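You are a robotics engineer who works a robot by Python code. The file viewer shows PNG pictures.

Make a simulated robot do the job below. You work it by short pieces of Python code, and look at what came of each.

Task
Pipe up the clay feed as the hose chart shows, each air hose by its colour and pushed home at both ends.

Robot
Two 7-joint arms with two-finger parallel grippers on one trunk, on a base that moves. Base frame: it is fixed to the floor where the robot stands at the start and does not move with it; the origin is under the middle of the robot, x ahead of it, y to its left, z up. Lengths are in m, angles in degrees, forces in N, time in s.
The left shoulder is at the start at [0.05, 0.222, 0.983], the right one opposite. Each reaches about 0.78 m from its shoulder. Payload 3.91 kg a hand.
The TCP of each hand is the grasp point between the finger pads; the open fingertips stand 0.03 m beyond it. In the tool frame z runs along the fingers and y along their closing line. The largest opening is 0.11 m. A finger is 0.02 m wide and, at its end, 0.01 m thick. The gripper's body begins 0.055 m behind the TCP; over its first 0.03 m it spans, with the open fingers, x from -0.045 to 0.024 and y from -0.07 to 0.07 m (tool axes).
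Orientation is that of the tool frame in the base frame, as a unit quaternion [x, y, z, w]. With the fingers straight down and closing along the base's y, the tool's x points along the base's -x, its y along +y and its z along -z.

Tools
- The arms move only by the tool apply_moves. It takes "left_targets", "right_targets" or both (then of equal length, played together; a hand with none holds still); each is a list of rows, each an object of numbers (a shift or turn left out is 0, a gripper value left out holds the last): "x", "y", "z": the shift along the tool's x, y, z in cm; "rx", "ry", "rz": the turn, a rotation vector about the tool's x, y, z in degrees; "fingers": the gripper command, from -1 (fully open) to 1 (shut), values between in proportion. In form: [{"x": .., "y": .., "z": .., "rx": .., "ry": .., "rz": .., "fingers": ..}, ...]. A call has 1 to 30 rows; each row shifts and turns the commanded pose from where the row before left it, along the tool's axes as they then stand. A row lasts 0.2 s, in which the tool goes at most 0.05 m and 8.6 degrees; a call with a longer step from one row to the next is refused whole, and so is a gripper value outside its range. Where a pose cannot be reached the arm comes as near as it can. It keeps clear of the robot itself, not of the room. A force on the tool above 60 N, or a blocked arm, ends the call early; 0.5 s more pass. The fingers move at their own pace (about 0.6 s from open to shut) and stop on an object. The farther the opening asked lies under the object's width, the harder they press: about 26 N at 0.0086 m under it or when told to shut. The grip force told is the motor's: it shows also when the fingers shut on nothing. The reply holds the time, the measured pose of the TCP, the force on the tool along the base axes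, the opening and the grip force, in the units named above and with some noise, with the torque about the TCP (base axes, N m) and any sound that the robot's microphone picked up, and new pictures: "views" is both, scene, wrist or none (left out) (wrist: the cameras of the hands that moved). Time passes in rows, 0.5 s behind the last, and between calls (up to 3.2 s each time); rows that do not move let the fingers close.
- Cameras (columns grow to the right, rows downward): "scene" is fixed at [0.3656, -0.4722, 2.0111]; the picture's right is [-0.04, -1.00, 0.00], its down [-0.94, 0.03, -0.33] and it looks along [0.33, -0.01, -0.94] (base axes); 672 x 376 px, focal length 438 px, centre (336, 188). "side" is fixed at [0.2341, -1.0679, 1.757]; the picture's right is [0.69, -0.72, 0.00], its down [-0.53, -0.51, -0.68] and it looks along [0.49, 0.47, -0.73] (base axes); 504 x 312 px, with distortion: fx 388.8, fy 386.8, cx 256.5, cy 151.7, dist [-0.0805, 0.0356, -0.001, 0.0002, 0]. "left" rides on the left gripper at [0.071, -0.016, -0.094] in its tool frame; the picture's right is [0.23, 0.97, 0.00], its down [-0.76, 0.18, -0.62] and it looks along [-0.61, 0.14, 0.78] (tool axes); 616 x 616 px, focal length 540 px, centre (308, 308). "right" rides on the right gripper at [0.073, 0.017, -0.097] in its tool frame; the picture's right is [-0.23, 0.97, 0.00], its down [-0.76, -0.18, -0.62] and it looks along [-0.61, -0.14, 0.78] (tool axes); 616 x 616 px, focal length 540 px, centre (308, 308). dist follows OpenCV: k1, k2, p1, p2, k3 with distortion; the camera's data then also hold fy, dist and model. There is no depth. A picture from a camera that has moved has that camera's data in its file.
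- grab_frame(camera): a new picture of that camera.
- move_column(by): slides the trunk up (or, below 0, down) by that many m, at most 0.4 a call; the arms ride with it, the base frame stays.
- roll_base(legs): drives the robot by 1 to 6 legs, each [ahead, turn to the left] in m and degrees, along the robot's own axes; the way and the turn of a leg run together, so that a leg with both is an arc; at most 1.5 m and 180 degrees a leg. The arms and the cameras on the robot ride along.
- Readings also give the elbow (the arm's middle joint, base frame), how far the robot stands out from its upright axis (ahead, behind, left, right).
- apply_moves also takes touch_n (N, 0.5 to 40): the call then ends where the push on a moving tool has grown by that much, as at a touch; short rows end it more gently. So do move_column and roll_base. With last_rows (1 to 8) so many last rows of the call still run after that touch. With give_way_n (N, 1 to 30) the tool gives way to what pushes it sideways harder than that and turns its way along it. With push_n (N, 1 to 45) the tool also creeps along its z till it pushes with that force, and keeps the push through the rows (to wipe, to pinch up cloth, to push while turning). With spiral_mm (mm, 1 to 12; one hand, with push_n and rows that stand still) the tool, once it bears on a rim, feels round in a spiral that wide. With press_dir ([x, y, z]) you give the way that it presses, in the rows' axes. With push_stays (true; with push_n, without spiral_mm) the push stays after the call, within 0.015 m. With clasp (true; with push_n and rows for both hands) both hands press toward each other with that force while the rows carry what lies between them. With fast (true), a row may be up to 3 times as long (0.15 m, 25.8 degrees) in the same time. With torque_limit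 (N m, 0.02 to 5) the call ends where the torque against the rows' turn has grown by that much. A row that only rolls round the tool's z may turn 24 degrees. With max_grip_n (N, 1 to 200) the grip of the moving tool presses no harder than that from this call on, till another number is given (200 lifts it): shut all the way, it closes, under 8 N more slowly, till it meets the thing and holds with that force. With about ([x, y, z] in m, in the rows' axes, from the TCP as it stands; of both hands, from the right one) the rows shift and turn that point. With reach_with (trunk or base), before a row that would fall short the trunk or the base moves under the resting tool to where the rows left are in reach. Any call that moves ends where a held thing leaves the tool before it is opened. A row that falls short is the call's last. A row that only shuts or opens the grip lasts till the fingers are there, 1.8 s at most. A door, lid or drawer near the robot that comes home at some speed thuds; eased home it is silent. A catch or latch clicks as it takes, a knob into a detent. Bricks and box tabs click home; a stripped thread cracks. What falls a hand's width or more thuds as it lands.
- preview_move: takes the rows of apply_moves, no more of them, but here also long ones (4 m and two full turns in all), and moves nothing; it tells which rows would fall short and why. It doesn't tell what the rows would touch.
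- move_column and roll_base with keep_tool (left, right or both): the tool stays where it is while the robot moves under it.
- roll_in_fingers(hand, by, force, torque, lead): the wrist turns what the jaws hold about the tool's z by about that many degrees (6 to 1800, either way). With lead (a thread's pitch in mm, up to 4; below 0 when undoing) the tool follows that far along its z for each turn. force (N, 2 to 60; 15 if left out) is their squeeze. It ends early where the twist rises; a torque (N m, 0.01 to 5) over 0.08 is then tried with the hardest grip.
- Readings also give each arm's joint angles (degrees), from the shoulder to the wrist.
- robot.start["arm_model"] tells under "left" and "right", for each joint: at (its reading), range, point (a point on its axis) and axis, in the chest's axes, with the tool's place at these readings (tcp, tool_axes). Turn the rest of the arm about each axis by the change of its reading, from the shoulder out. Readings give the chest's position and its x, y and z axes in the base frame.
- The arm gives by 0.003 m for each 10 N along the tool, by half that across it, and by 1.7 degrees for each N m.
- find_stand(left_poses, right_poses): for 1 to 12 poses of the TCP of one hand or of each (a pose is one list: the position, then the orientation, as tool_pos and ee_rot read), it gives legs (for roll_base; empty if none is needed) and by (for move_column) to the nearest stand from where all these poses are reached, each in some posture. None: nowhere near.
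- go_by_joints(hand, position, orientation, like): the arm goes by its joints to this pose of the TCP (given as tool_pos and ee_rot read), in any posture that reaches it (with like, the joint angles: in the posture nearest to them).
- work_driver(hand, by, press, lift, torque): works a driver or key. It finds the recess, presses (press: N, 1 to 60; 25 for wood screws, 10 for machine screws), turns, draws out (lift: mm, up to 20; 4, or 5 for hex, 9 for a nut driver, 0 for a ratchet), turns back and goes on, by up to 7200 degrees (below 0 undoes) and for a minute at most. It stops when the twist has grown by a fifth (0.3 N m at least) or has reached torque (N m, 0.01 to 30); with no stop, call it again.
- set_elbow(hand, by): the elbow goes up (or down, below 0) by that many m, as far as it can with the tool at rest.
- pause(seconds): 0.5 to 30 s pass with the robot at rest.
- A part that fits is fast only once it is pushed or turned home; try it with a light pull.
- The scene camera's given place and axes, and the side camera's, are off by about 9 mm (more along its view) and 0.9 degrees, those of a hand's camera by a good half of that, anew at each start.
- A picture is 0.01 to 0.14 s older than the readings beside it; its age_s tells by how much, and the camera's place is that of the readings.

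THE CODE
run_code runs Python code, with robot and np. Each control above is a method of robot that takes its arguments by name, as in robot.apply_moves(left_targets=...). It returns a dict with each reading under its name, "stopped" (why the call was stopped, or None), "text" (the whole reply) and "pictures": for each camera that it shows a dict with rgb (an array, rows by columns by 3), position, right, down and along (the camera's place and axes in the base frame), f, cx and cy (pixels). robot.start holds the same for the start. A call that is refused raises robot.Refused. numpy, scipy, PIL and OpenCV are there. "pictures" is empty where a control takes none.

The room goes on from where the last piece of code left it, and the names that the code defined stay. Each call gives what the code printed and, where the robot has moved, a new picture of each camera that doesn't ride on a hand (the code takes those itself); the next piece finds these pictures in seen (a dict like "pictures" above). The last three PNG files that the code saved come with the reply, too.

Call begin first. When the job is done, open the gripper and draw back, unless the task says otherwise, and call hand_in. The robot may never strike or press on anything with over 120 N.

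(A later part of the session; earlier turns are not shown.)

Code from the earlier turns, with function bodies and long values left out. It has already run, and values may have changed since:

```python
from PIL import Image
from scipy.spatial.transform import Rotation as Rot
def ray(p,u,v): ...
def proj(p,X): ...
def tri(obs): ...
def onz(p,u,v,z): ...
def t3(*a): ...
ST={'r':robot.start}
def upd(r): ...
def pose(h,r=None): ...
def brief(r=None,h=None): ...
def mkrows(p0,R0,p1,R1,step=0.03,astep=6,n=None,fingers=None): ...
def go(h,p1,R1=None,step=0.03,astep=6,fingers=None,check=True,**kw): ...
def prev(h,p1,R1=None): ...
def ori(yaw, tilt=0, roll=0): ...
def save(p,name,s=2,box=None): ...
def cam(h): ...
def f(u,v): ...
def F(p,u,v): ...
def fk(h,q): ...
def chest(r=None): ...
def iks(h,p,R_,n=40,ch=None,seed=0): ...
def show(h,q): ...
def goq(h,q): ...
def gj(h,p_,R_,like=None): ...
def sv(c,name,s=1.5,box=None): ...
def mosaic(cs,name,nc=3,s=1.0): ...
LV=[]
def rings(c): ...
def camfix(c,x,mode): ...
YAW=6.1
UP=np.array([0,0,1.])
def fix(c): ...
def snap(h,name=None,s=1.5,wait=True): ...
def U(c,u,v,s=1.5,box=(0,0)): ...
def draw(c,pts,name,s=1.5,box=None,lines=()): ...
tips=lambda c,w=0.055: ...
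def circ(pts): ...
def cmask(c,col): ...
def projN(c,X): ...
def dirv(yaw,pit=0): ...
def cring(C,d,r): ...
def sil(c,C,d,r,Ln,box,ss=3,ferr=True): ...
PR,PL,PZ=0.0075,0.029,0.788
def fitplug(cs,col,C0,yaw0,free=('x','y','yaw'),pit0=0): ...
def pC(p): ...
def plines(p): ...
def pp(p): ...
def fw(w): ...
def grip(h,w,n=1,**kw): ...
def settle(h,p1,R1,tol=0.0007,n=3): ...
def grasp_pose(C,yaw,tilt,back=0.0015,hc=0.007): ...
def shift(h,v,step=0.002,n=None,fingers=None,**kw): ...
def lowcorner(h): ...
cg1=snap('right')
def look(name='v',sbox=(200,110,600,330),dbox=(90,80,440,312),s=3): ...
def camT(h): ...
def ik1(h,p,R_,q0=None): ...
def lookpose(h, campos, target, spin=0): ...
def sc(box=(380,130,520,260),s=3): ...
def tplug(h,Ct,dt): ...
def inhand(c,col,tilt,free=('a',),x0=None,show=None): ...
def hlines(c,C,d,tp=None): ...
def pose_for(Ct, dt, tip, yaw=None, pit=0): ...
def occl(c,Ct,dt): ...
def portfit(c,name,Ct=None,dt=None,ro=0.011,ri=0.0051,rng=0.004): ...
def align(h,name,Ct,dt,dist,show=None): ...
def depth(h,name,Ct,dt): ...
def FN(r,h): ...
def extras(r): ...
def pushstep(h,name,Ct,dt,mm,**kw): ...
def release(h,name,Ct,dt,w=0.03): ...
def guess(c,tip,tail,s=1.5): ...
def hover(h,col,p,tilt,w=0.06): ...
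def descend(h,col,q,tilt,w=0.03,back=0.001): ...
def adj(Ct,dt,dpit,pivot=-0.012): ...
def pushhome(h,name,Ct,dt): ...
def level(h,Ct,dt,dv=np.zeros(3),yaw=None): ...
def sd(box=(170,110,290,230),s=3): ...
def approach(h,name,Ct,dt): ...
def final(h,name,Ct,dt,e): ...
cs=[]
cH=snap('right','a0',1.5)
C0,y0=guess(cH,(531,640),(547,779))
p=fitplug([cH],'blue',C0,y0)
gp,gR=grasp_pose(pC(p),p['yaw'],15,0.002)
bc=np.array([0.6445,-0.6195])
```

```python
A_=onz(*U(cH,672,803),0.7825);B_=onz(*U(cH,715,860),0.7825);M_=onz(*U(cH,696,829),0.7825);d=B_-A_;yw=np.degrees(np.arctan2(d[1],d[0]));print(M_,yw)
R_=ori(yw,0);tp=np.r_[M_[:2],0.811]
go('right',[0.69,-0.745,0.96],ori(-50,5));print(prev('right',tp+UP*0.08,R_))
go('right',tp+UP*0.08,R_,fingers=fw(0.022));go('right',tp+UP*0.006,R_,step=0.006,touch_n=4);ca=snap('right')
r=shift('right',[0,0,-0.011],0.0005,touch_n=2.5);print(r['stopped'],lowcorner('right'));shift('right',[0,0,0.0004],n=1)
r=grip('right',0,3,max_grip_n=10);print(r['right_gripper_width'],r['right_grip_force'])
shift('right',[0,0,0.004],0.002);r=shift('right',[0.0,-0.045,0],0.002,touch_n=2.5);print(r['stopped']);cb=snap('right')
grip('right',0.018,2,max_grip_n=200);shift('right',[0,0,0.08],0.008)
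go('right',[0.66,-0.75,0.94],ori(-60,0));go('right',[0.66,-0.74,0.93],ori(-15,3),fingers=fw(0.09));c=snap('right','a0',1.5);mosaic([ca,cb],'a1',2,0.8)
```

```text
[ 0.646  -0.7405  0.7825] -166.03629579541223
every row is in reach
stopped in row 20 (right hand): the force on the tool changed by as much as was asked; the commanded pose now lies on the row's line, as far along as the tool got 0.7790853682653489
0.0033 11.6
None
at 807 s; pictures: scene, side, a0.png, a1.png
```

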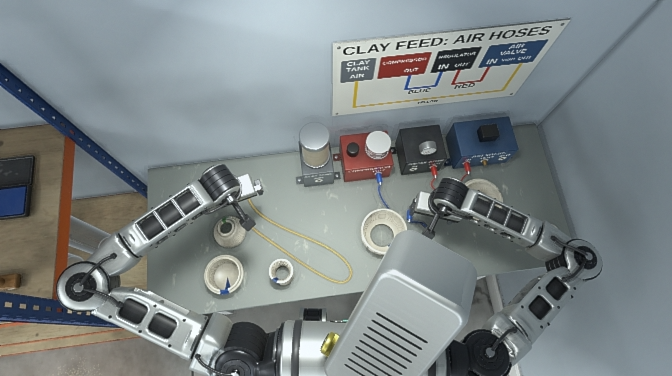

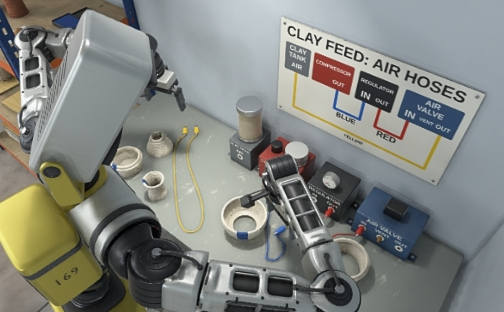

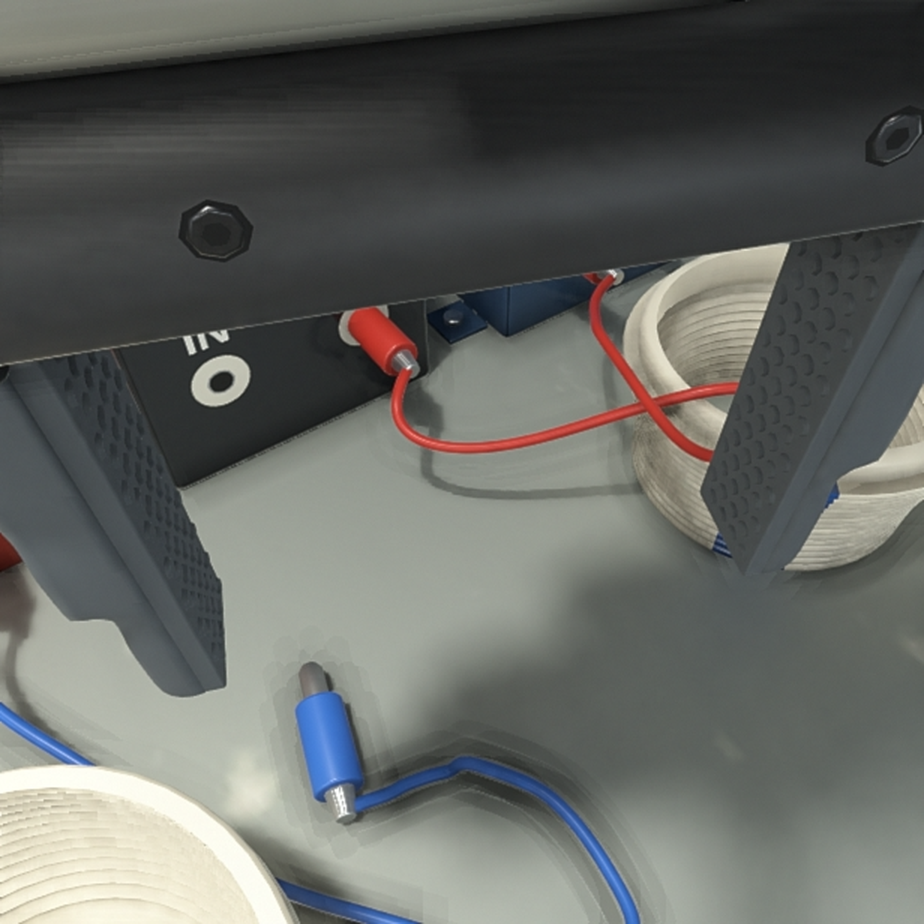

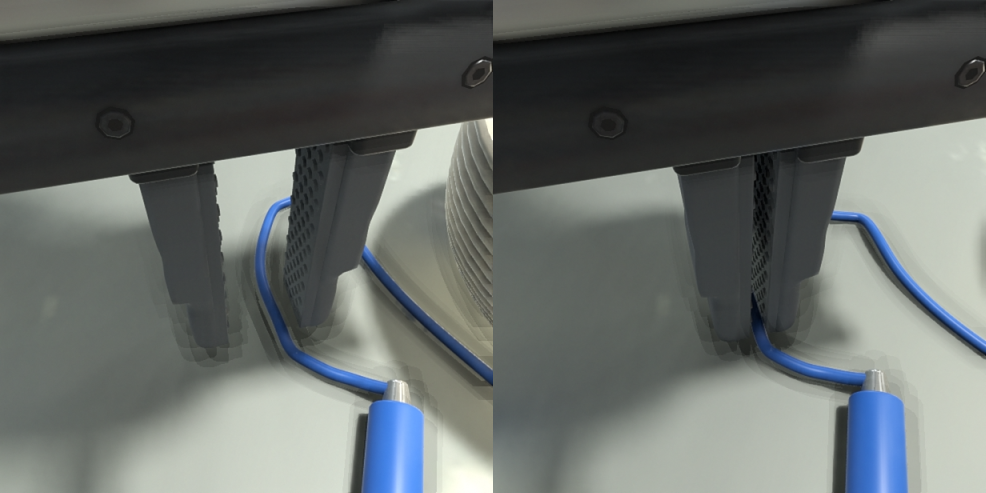

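```python
C0,y0=guess(c,(310,664),(347,822));p=fitplug([c],'blue',C0,y0);print(pp(p))
bc=np.array([0.643,-0.623])
gp,gR=grasp_pose(pC(p),p['yaw'],15,0.001)
for zt,yt in((0.03,0.022),(0.01,0.03),(-0.01,0.033),(-0.03,0.036),(-0.045,0.04)):
    X=gp+gR.apply([.01,yt,zt]);print(zt,X,round(np.linalg.norm(X[:2]-bc),4))
d=dirv(p['yaw']);l=np.array([-d[1],d[0],0])
for u in[(365,803),(400,785),(440,772),(470,763)]:
    X=onz(*U(c,*u),0.783)-pC(p);print('hose ax %.1f lat %.1f'%(X@d*1e3,X@l*1e3))
# finger profile from an earlier picture (right finger's rear face, x=+0.01)
def ontool(c,u,v,s,box):
    o,dd=ray(*U(c,u,v,s,box));o=c['tR'].inv().apply(o-c['tp']);dd=c['tR'].inv().apply(dd);return o+dd*(0.01-o[0])/dd[0]
for u in[(388,470),(345,468),(312,290),(245,15),(220,5),(420,620),(545,615)]:print(ontool(cg1,*u,3,(120,220)))
```

```text
{'x': 0.6987, 'y': -0.7097, 'z': 0.788, 'yaw': -9.0766, 'pit': 0.0, 'r': 0.0075, 'L': 0.028}
0.03 [ 0.6926 -0.6864  0.781 ] 0.0805
0.01 [ 0.6887 -0.6777  0.8003] 0.0713
-0.01 [ 0.6841 -0.6739  0.8196] 0.0654
-0.03 [ 0.6795 -0.6701  0.839 ] 0.0596
-0.045 [ 0.6763 -0.6656  0.8534] 0.054
hose ax -17.8 lat -6.0
hose ax -16.2 lat -17.0
hose ax -16.5 lat -29.3
hose ax -17.0 lat -38.7
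[0.01  0.018 0.   ]
[ 0.01    0.0209 -0.0013]
[ 0.01    0.0205 -0.0211]
[ 0.01    0.0209 -0.0431]
[ 0.01    0.0219 -0.044 ]
[0.01   0.0177 0.0232]
[0.01   0.0074 0.027 ]
at 807 s; pictures: none, as the robot has not moved
```

```python
def descend(h,col,q,tilt,w=0.03,back=0.001,lat=0):
    off=np.array([-np.sin(np.radians(q['yaw'])),np.cos(np.radians(q['yaw'])),0])*lat
    gp,gR=grasp_pose(pC(q)+off,q['yaw'],tilt,back)
    go(h,gp+UP*0.04,gR,step=0.005,fingers=fw(w));go(h,gp+UP*0.022,gR,step=0.004,touch_n=2.5)
    c=snap(h);q=fitplug([c],col,pC(q),q['yaw']);gp,gR=grasp_pose(pC(q)+off,q['yaw'],tilt,back);print(pp(q),'corr',gp-pose(h)[0])
    go(h,np.r_[gp[:2],pose(h)[0][2]],gR,check=False)
    r=shift(h,[0,0,-0.017],0.003,touch_n=2.5)
    if r['stopped']: print('early touch',lowcorner(h));return snap(h)
    r=shift(h,[0,0,-0.011],0.0005,touch_n=2.5);print('touch' if r['stopped'] else 'NO TOUCH',r[h+'_force'],lowcorner(h))
    r=shift(h,[0,0,0.0004],n=1)
    grip(h,0.019);r=grip(h,0.0,2);print('w',r[h+'_gripper_width'],r[h+'_grip_force'],r[h+'_force'])
    return snap(h)
gp,gR=grasp_pose(pC(p),p['yaw'],15)
go('right',gp+UP*0.07+[0,-0.003,0],gR,fingers=fw(0.025))
c=descend('right','blue',p,15,w=0.025,back=0.001,lat=-0.002);cg0=c
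r=shift('right',[0.005,-0.01,0.04],0.005);c=snap('right');Ct,dt,ph=inhand(c,'blue',15,('a','y'))
Image.fromarray(np.hstack([draw(cg0,[],None,3,(170,220,470,520)),draw(c,[],None,3,(170,220,470,520),hlines(c,Ct,dt))])).save('a0.png');brief(h='right')
```

```text
{'x': 0.6975, 'y': -0.7098, 'z': 0.788, 'yaw': -9.4227, 'pit': 0.0, 'r': 0.0075, 'L': 0.028} corr [ 0.0002  0.0001 -0.0214]
touch [-0.6, -0.3, 0.0] 0.7793419382833073
w 0.0135 25.7 [0.2, 0.4, -0.7]
inhand {'a': 0.0075, 'u': 0.007, 'y': -0.0006, 'pit': 0.0} 586
right pos [0.696, -0.7178, 0.8521] q [0.08, 0.988, -0.011, 0.129] F [-0.1, 1.2, -0.7] w 0.0135 gf 26.1 J [68.3, 47.0, -87.1, 114.3, -123.4, 80.6, -103.6] elb [0.5107, -0.9613, 1.0716]
stopped: None | base [0.2767, -0.5238, -2.5] out [0.456, 0.293, 0.558, 0.486] chest [0.2791, -0.5231, 1.1504] t 822.7
   left_mean force : [0.23, 0.06, -0.23]
   right_mean force : [-0.27, 0.19, -0.21]
at 823 s; pictures: scene, side, a0.png
```

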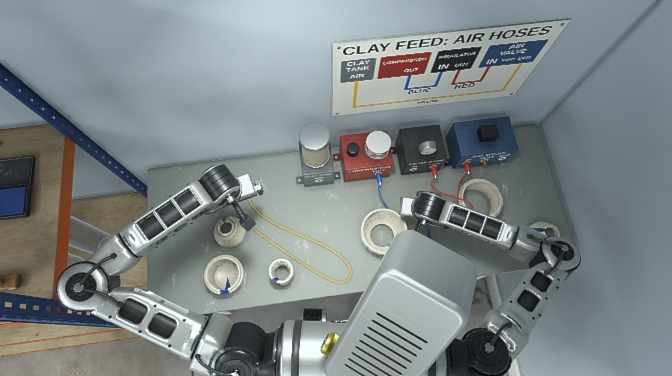

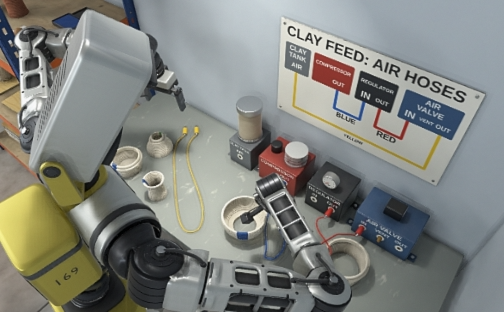

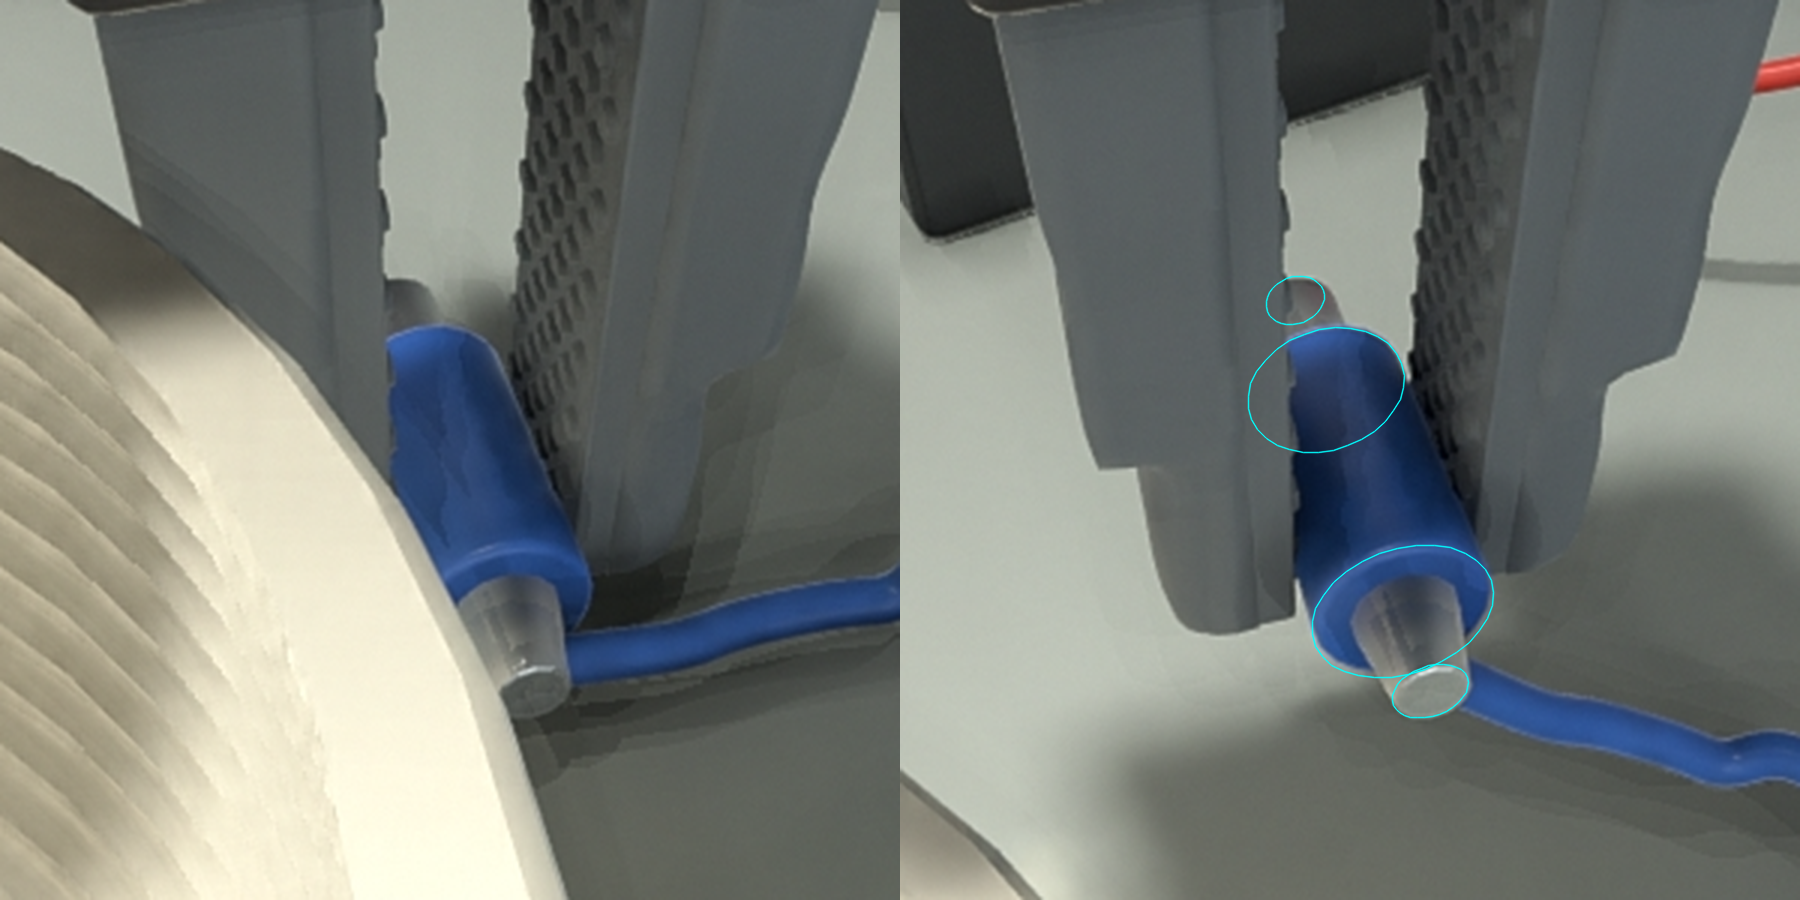

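```python
go('right',[0.73,-0.728,0.89],ori(6,15),step=0.006,astep=3)
e=approach('right','rin',Ct,dt);brief(h='right')
```

```text
ring [ 0.9757 -0.002  -0.0012] port-tip: ahead 13.6 left -1.0 up 0.3 mm yaw 5.9 pitch -0.1
ring [ 0.9284  0.0002 -0.0006] port-tip: ahead 4.3 left 0.1 up -1.5 mm yaw 5.9 pitch -0.1
right pos [0.7906, -0.7267, 0.8511] q [-0.051, 0.99, 0.007, 0.129] F [0.4, 0.4, -1.0] w 0.0135 gf 26.1 J [71.6, 39.6, -85.6, 90.3, -114.6, 72.1, -135.3] elb [0.5381, -0.9296, 1.0779]
stopped: None | base [0.2767, -0.5238, -2.5] out [0.553, 0.293, 0.558, 0.461] chest [0.2791, -0.5231, 1.1504] t 831.4
   left_mean force : [0.33, 0.02, -0.07]
   right_mean force : [-0.68, 0.17, -0.12]
at 831 s; pictures: scene, side, a0.png
```

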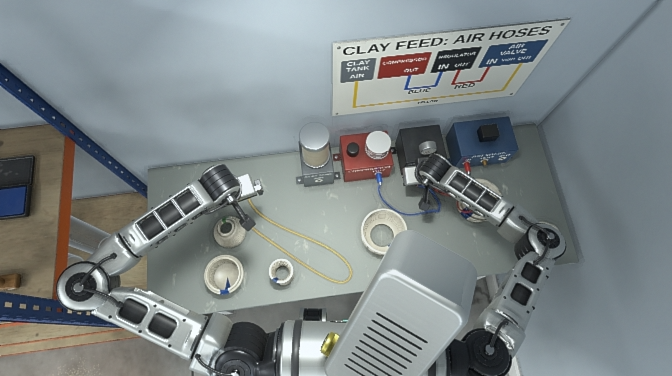

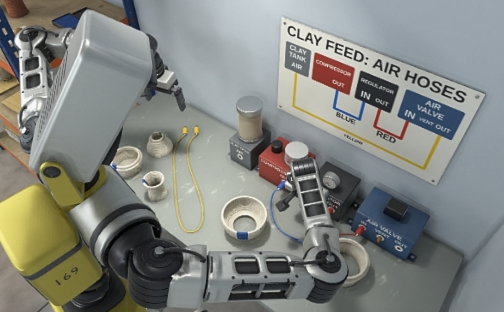

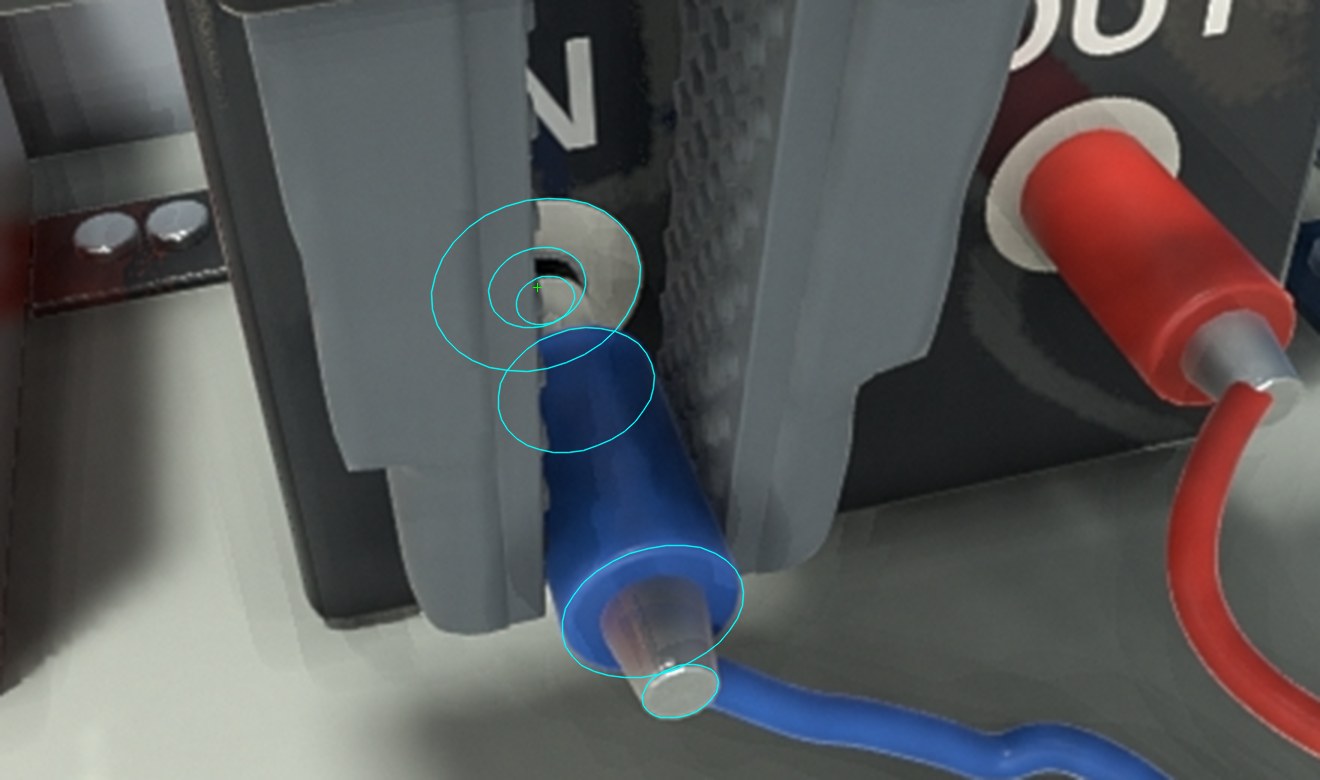

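```python
print(final('right','rin',Ct,dt,e))
```

```text
ring [ 0.9213 -0.0006  0.0004] port-tip: ahead 3.3 left 0.4 up 0.8 mm yaw 5.9 pitch -0.1
ring [ 0.911  -0.001  -0.0006] port-tip: ahead 2.7 left -0.6 up -0.5 mm yaw 5.9 pitch -0.1
depth [-0.9 -0.5 -0.9] F [0.4 0.1 0.1] T [0.01, 0.01, 0.02] w 0.0135  
depth [ 1.8 -0.  -0.8] F [-0.2 -0.   0.3] T [0.01, 0.02, 0.02] w 0.0135  
depth [ 1.6 -0.7 -0.8] F [-0.  -0.6 -0.4] T [0.0, 0.05, -0.06] w 0.0135  
depth [ 4.3 -1.  -1.1] F [-2.6  0.3 -0.2] T [0.01, 0.04, 0.01] w 0.0135  
depth [ 4.7 -0.6 -1.3] F [-4.4  0.3  0.2] T [0.01, 0.07, 0.0] w 0.0135  
depth [ 7.4 -1.2 -1.5] F [-4.4  1.1  0.4] T [0.02, 0.07, 0.05] w 0.0135  
depth [ 8.4  0.  -1.7] F [-6.6  0.8  0.2] T [-0.04, 0.13, 0.0] w 0.0135  
depth [ 8.4  0.  -1.7] F [-5.9 -0.6  0.4] T [0.01, 0.1, 0.0] w 0.0135  
depth [ 9.1 -1.6 -0.7] F [-9.  -0.8  0. ] T [-0.02, 0.2, -0.03] w 0.0135  
depth [ 9.7 -1.8 -0.5] F [-11.   -0.8   1.7] T [-0.03, 0.23, 0.0] w 0.0135  
depth [13.6 -1.3 -0.6] F [-9.2 -0.7  2. ] T [-0.07, 0.12, -0.01] w 0.0135  {'heard': 'snap'}
depth [15.6 -0.1 -2.1] F [-9.3 -0.9  1.1] T [-0.01, 0.2, -0.06] w 0.0135  
depth [15.6 -0.2 -2. ] F [-11.1   1.   -0.4] T [0.0, 0.22, -0.02] w 0.0135  
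depth [15.6 -0.3 -2.1] F [-16.8  -0.4   3. ] T [-0.06, 0.25, -0.01] w 0.0135  
right pos [0.8109, -0.7249, 0.8487] q [-0.051, 0.992, 0.005, 0.119] F [-16.7, -2.9, 2.9] w 0.0135 gf 26.1 J [72.2, 36.1, -85.3, 83.6, -112.7, 72.2, -138.9] elb [0.5511, -0.9178, 1.0734]
stopped: None | base [0.2766, -0.5238, -2.5] out [0.572, 0.293, 0.558, 0.447] chest [0.2776, -0.5232, 1.1507] t 852.2
   left_mean force : [0.03, -0.13, 0.08]
   right_mean force : [-17.17, -1.97, 2.36]
True
at 852 s; pictures: scene, side, a1.png
```

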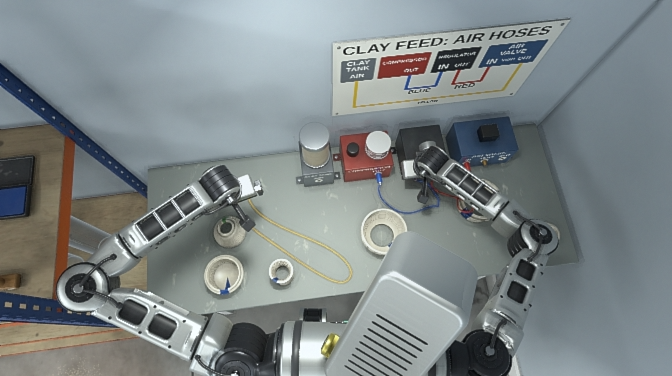

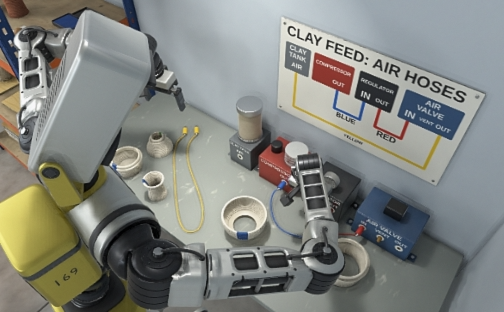

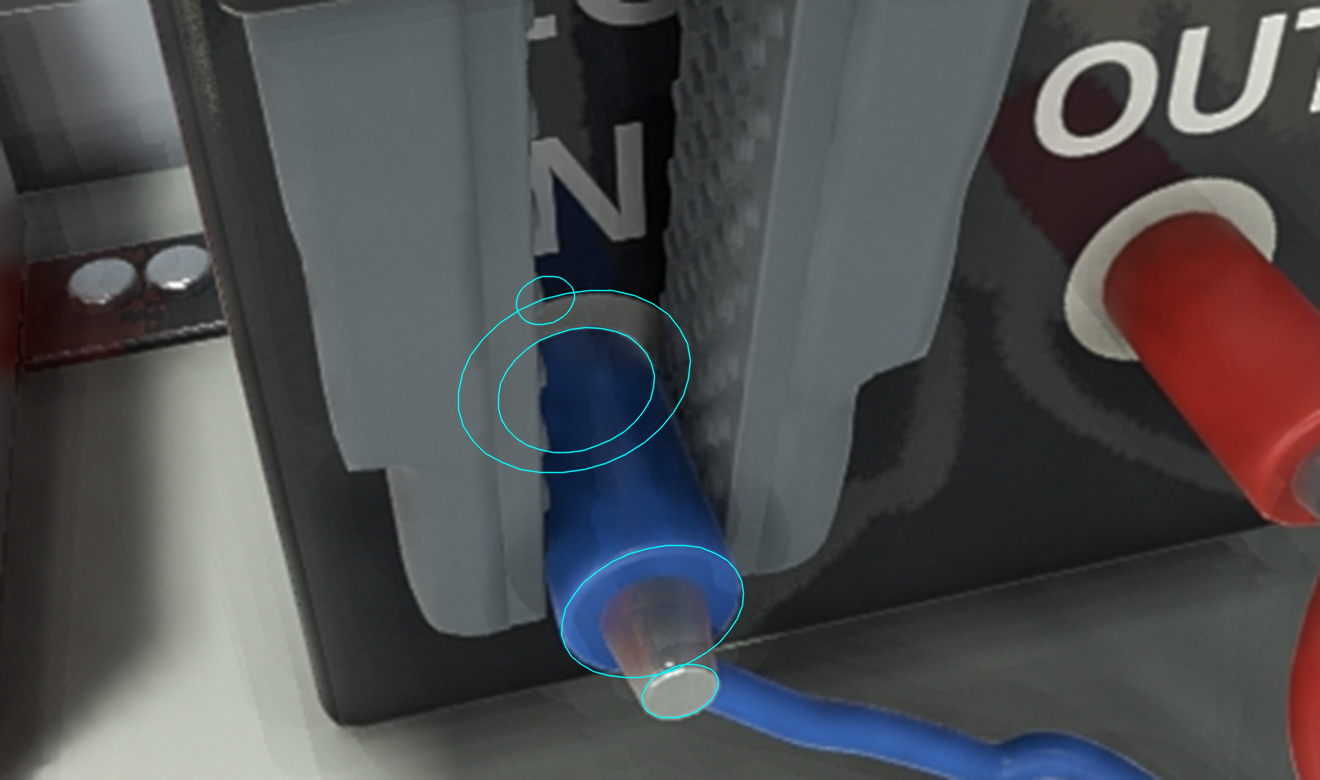

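```python
release('right','rin',Ct,dt,0.026)
go('right',[0.68,-0.72,0.99],ori(0,5),fingers=-1);snap('right','a0',1.3)
go('right',[0.64,-0.82,1.10],ori(0,15))
go('left',[0.765,-0.225,0.95],ori(45,5));cY=snap('left','a1',1.5)
for hd in(20,30,38):
    ch=(np.array([0.279,-0.523,1.13]),Rot.from_euler('z',hd,degrees=True).as_matrix())
    gp,gR=grasp_pose([0.805,-0.215,PZ],45,15)
    print(hd,[(o[0].round(0),round(o[1]),o[2].round(2)) for o in iks('right',gp,gR,14,ch)[:3]])
for hd in(0,10,20):
    ch=(np.array([0.279,-0.523,1.13]),Rot.from_euler('z',hd,degrees=True).as_matrix())
    print(hd,[(o[0].round(0),round(o[1]),o[2].round(2)) for o in iks('right',[0.835,-0.994,0.85],ori(YAW,15),14,ch)[:3]])
```

```text
depth [15.6 -0.2 -2.1] F [-7.3  0.4  0.3] T [-0.03, 0.2, -0.01] w 0.0135  
depth [15.6 -0.2 -2.1] F [-2.1  1.4 -2.2] T [0.02, 0.18, 0.02] w 0.0135  
go err right 0.0042 0.4
20 []
30 [(array([  78.,   -2.,  -97.,   41., -102.,   64., -148.]), 21, array([ 0.67, -0.52,  1.06])), (array([ 72.,  -2., -81.,  41.,  64., -69.,  30.]), 21, array([ 0.66, -0.52,  1.04])), (array([ 63.,  -6., -54.,  41.,  38., -77.,  23.]), 17, array([ 0.64, -0.52,  1.  ]))]
38 [(array([ 65.,  12., -70.,  58.,  53., -76.,  36.]), 35, array([ 0.7 , -0.54,  1.01])), (array([  79.,   14.,  -98.,   58., -104.,   64., -138.]), 34, array([ 0.71, -0.53,  1.07])), (array([  72.,   14.,  -84.,   58., -115.,   70., -140.]), 32, array([ 0.71, -0.54,  1.04]))]
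0 [(array([ 63.,  55., -61.,  58.,  76., -72.,  -7.]), 43, array([ 0.5 , -0.98,  1.05])), (array([ 57.,  52., -48.,  58.,  68., -77.,  -8.]), 38, array([ 0.5 , -0.97,  1.03])), (array([ 70.,   1.,  76.,  58., 128.,  84., 117.]), 24, array([ 0.61, -0.77,  1.03]))]
10 [(array([ 49.,  73., -53.,  69.,  82., -68.,  -3.]), 47, array([ 0.5 , -0.99,  1.07])), (array([ 31.,  64., -20.,  69.,  66., -79.,  -7.]), 36, array([ 0.5 , -0.98,  1.02])), (array([ 77.,   8.,  93.,  69., -64., -80., -75.]), 31, array([ 0.66, -0.74,  1.07]))]
20 [(array([ 22.,  93., -44.,  75., 100., -54.,  -4.]), 54, array([ 0.52, -0.99,  1.14])), (array([-11.,  70.,  19.,  75.,  70., -77.,  -7.]), 38, array([ 0.5 , -0.98,  1.03])), (array([ 80.,  19., 100.,  75., -68., -79., -84.]), 36, array([ 0.7 , -0.73,  1.08]))]
at 864 s; pictures: scene, side, a0.png, a1.png
```

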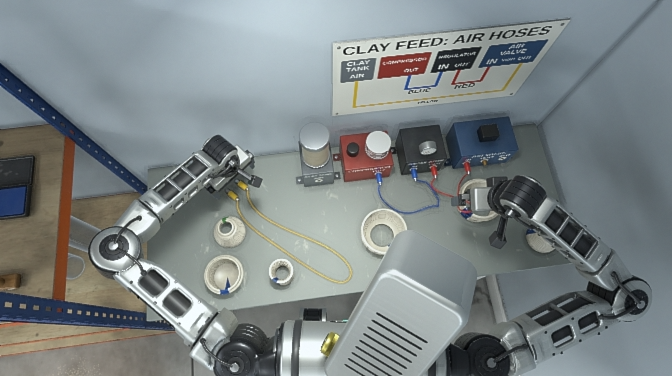

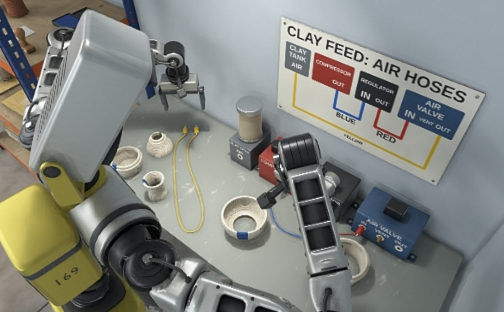

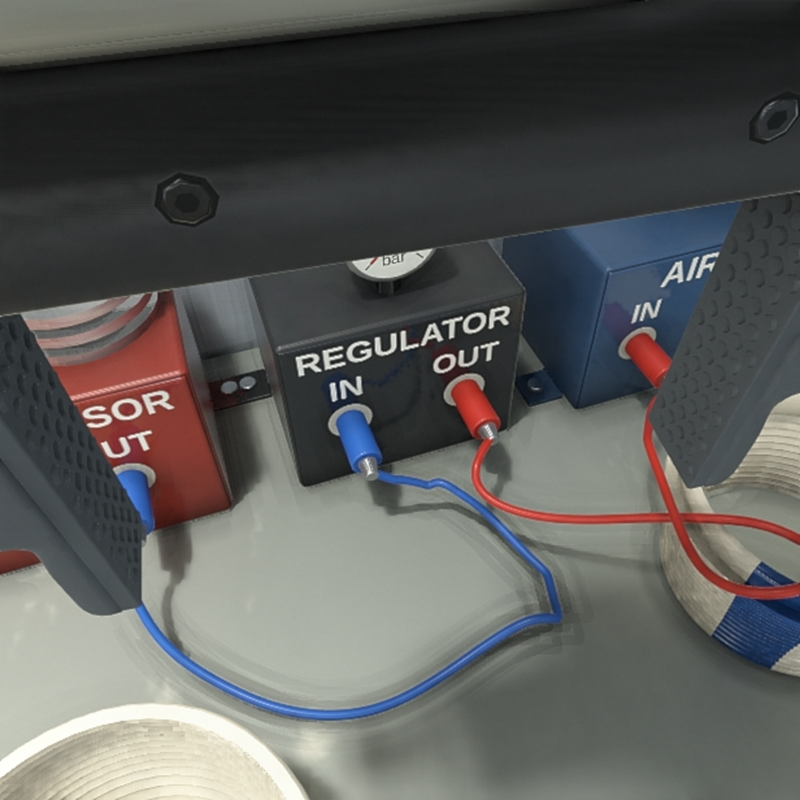

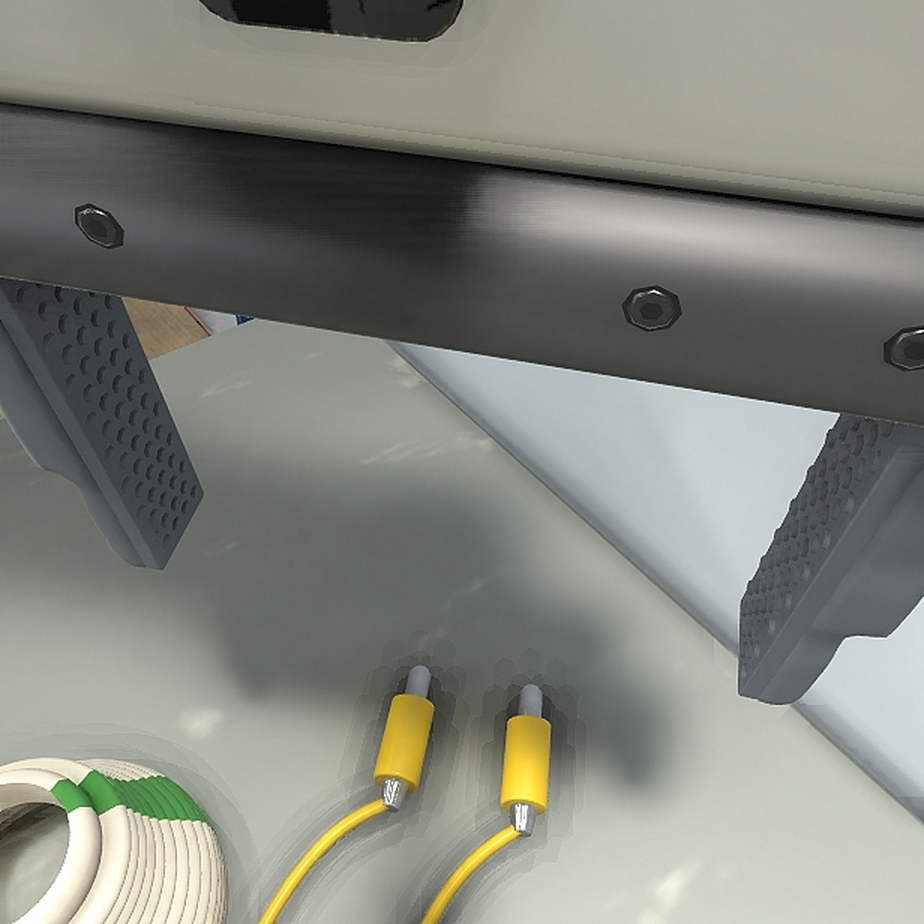

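```python
C0,y0=guess(cY,(420,667),(391,808));pY1=fitplug([cY],'yellow',C0,y0);print(pp(pY1))
C0,y0=guess(cY,(532,686),(521,834));pY2=fitplug([cY],'yellow',C0,y0);print(pp(pY2))
go('left',[0.66,-0.16,1.05],ori(45,10))
go('right',[0.68,-0.84,1.13],ori(0,20));J=np.array(ST['r']['right_joint angles']);print(J)
like=J.copy();like[4]+=180;like[5]*=-1;like[6]+=180;print(like)
try:
    r=gj('right',[0.68,-0.84,1.13],ori(0,20),like);brief(h='right')
except robot.Refused as ex: print('refused',ex)
```

```text
{'x': 0.7687, 'y': -0.1907, 'z': 0.788, 'yaw': 48.6213, 'pit': 0.0, 'r': 0.0075, 'L': 0.028}
{'x': 0.799, 'y': -0.2178, 'z': 0.788, 'yaw': 51.9809, 'pit': 0.0, 'r': 0.0075, 'L': 0.028}
go err right 0.0056 0.4
[  96.3   67.   -64.7  113.8  -88.8  103.4 -136.7]
[  96.3   67.   -64.7  113.8   91.2 -103.4   43.3]
right pos [0.6795, -0.8401, 1.1303] q [0.001, 0.985, 0.0, 0.175] F [0.6, -0.8, 0.9] w 0.1102 gf 0.0 J [94.1, 66.9, -61.9, 115.1, 90.5, -104.0, 44.4] elb [0.4361, -1.0209, 1.1695]
stopped: None | base [0.2767, -0.5238, -2.5] out [0.438, 0.293, 0.578, 0.558] chest [0.2793, -0.5238, 1.1498] t 872.8
at 873 s; pictures: scene, side
```

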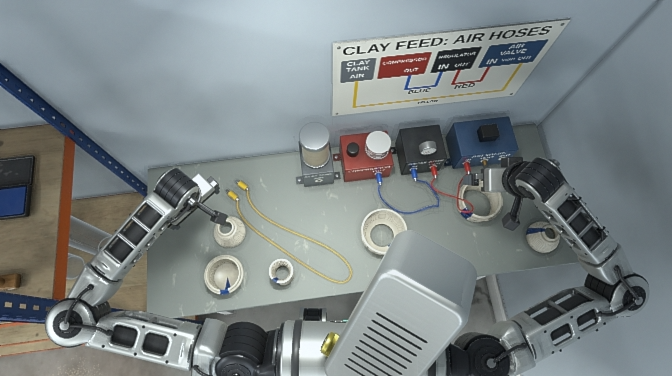

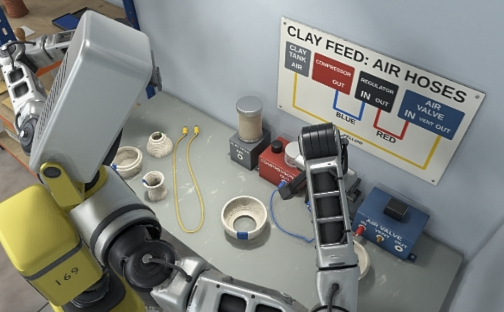

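```python
go('left',[0.59,-0.25,1.05],ori(20,5));go('right',[0.65,-0.80,1.12],ori(0,15))
r=upd(robot.roll_base(legs=[[0.0,39]]));brief()
gp,gR=grasp_pose(pC(pY2),pY2['yaw'],15);print(prev('right',gp+UP*0.2,gR))
```

```text
left pos [0.3439, -0.1147, 1.0496] q [-0.498, 0.866, 0.022, 0.038] F [0.7, 0.2, -0.9] w 0.1099 gf 0.1 J [133.0, 78.3, -113.8, 135.9, -75.9, 96.0, -100.6] elb [0.0629, -0.0503, 1.1947]
right pos [0.7392, -0.4989, 1.1214] q [-0.339, 0.932, 0.046, 0.123] F [-0.1, 0.5, 0.0] w 0.1102 gf 0.1 J [94.5, 62.8, -61.7, 120.6, 96.1, -107.9, 54.7] elb [0.7244, -0.7859, 1.1702]
stopped: None | base [0.2789, -0.5204, 36.7] out [0.412, 0.293, 0.574, 0.548] chest [0.2795, -0.5239, 1.1498] t 877.5
every row is in reach
at 877 s; pictures: scene, side
```

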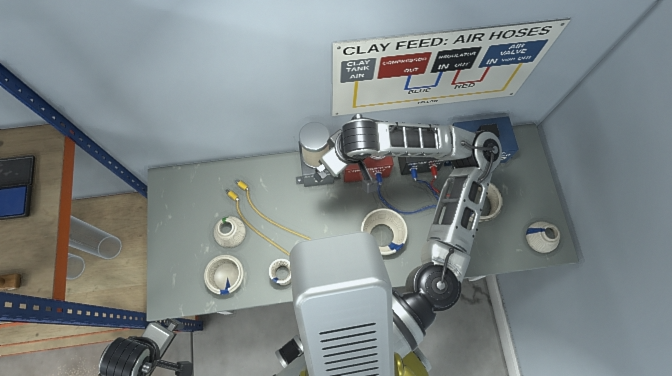

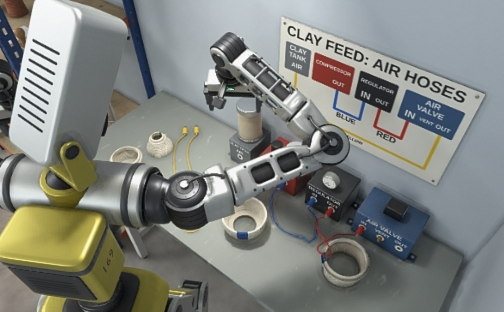

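```python
def tankclear(h):
    cp,cR=chest();_,_,pts=fk(h,ST['r'][h+'_joint angles']);a=cR@pts[3]+cp;b=cR@pts[5]+cp
    X=a+np.linspace(0,1,30)[:,None]*(b-a);dr=np.maximum(np.linalg.norm(X[:,:2]-[0.851,-0.44],axis=1)-0.04,0);dz=np.maximum(X[:,2]-1.013,0)
    return round(float(np.hypot(dr,dz).min()),3)
r=go('right',[0.76,-0.26,1.08],gR);print(r['right_joint angles'],r['right_elbow'],tankclear('right'))
r=go('right',gp+UP*0.13-dirv(52)*0.01,gR,step=0.015);print(r['right_joint angles'],r['right_elbow'],tankclear('right'))
q,c=hover('right','yellow',pY2,15,0.05);draw(c,[],'a0',1.3,None,plines(q));brief(h='right');print(tankclear('right'))
```

```text
[96.3, 22.0, -76.8, 78.7, 82.5, -95.2, 40.8] [0.7311, -0.5784, 1.1811] 0.21
[83.8, 18.3, -82.9, 69.9, 74.2, -80.6, 36.6] [0.7241, -0.5561, 1.1148] 0.13
{'x': 0.8004, 'y': -0.2177, 'z': 0.788, 'yaw': 52.2119, 'pit': 0.0, 'r': 0.0075, 'L': 0.028}
right pos [0.7884, -0.2308, 0.8606] q [-0.434, 0.891, 0.057, 0.118] F [-0.1, 0.0, 0.3] w 0.0498 gf 0.0 J [75.6, 16.7, -85.2, 65.5, 68.4, -72.4, 35.5] elb [0.7194, -0.5516, 1.0729]
stopped: None | base [0.2789, -0.5204, 36.8] out [0.615, 0.293, 0.574, 0.354] chest [0.278, -0.5223, 1.1452] t 884.4
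   left_mean force : [0.34, -0.31, 0.22]
   right_mean force : [0.17, 0.27, 0.05]
0.09
at 884 s; pictures: scene, side, a0.png
```

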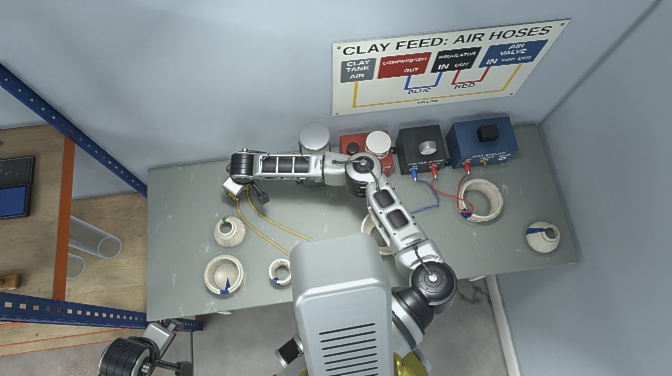

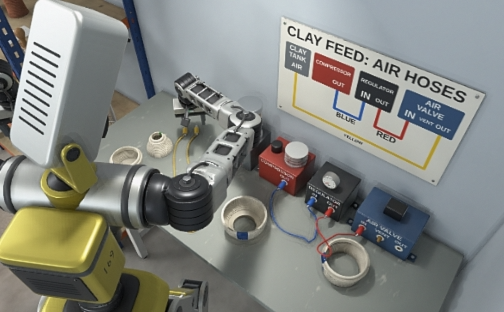

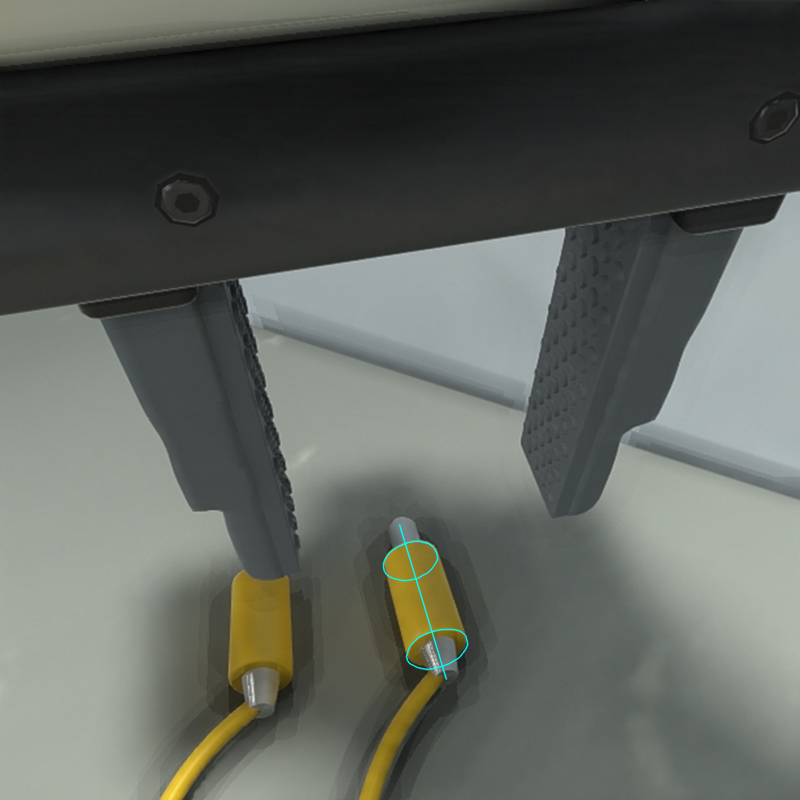

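```python
c=descend('right','yellow',q,15,w=0.03,back=0.002);print(tankclear('right'))
r=shift('right',[-0.01,-0.01,0.05],0.006);c=snap('right');CtR,dtR,ph=inhand(c,'yellow',15,('a','y'));draw(c,[],'a0',3,(120,220,560,520),hlines(c,CtR,dtR));brief(h='right')
```

```text
{'x': 0.7987, 'y': -0.2194, 'z': 0.788, 'yaw': 52.2272, 'pit': 0.0, 'r': 0.0075, 'L': 0.028} corr [-0.0006 -0.0024 -0.0194]
touch [-0.3, 1.5, 0.3] 0.7804468626441464
w 0.0135 25.2 [-0.4, -0.1, -0.5]
0.083
inhand {'a': 0.014, 'u': 0.007, 'y': -0.0003, 'pit': 0.0} 969
right pos [0.7851, -0.2373, 0.8611] q [-0.434, 0.892, 0.054, 0.116] F [-0.1, 0.4, 0.2] w 0.0135 gf 25.8 J [75.8, 17.9, -85.5, 68.0, 68.4, -73.3, 36.8] elb [0.7199, -0.5617, 1.0732]
stopped: None | base [0.2789, -0.5204, 36.8] out [0.608, 0.293, 0.574, 0.36] chest [0.2788, -0.5234, 1.1444] t 897.3
   left_mean force : [-0.28, 0.02, 0.1]
   right_mean force : [0.14, -0.1, -0.48]
at 897 s; pictures: scene, side, a0.png
```

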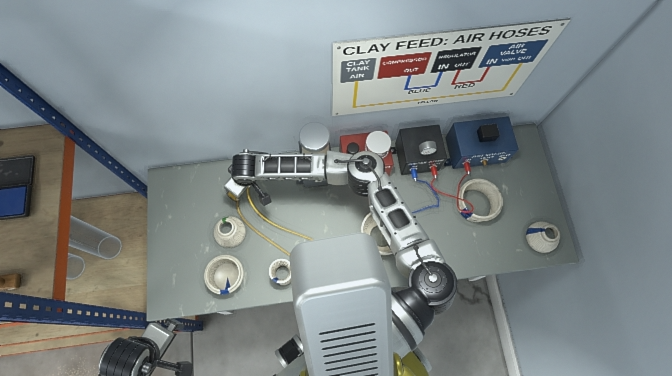

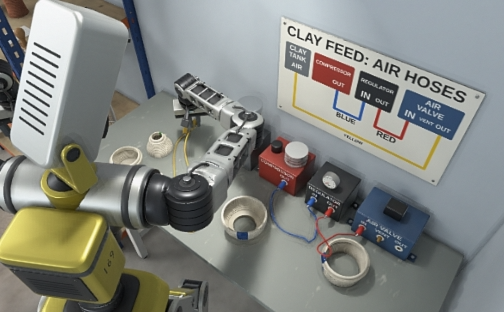

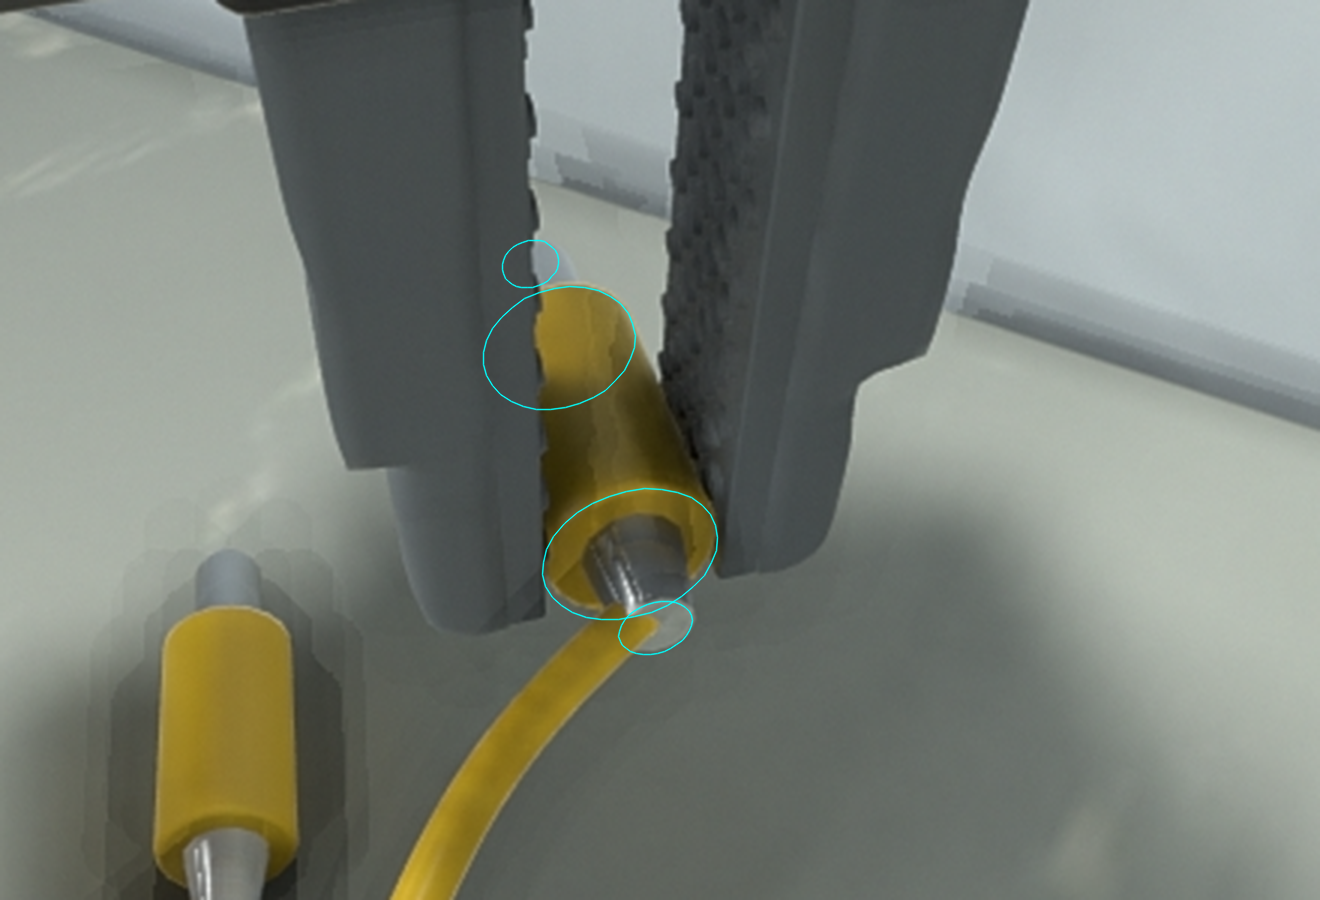

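```python
r=go('right',[0.74,-0.30,1.02],ori(45,15),step=0.01);print(r['right_elbow'],tankclear('right'))
r=go('right',[0.69,-0.47,1.09],ori(25,15),step=0.01);print(r['right_joint angles'],r['right_elbow'])
r=upd(robot.roll_base(legs=[[0.0,-31],[-0.04,0]],keep_tool='right'));brief();look('a0',(160,110,560,330),(120,60,420,300),3)
```

```text
[0.7491, -0.6187, 1.1433] 0.185
[100.3, 54.8, -72.2, 127.9, 95.6, -105.5, 84.3] [0.7376, -0.748, 1.1868]
left pos [0.5051, -0.2097, 1.0491] q [-0.25, 0.967, 0.013, 0.041] F [0.1, 0.4, 0.3] w 0.1099 gf 0.1 J [132.6, 77.8, -112.2, 135.4, -74.9, 97.0, -100.6] elb [0.2962, -0.008, 1.1955]
right pos [0.6883, -0.4677, 1.0894] q [-0.214, 0.968, 0.028, 0.132] F [0.2, -0.3, 0.3] w 0.0135 gf 26.1 J [100.0, 14.1, -77.9, 91.8, 86.9, -96.5, 59.0] elb [0.6071, -0.7661, 1.1989]
stopped: None | base [0.2367, -0.5268, 6.1] out [0.485, 0.293, 0.573, 0.336] chest [0.2393, -0.5281, 1.1442] t 911.8
at 912 s; pictures: scene, side, a0.png
```

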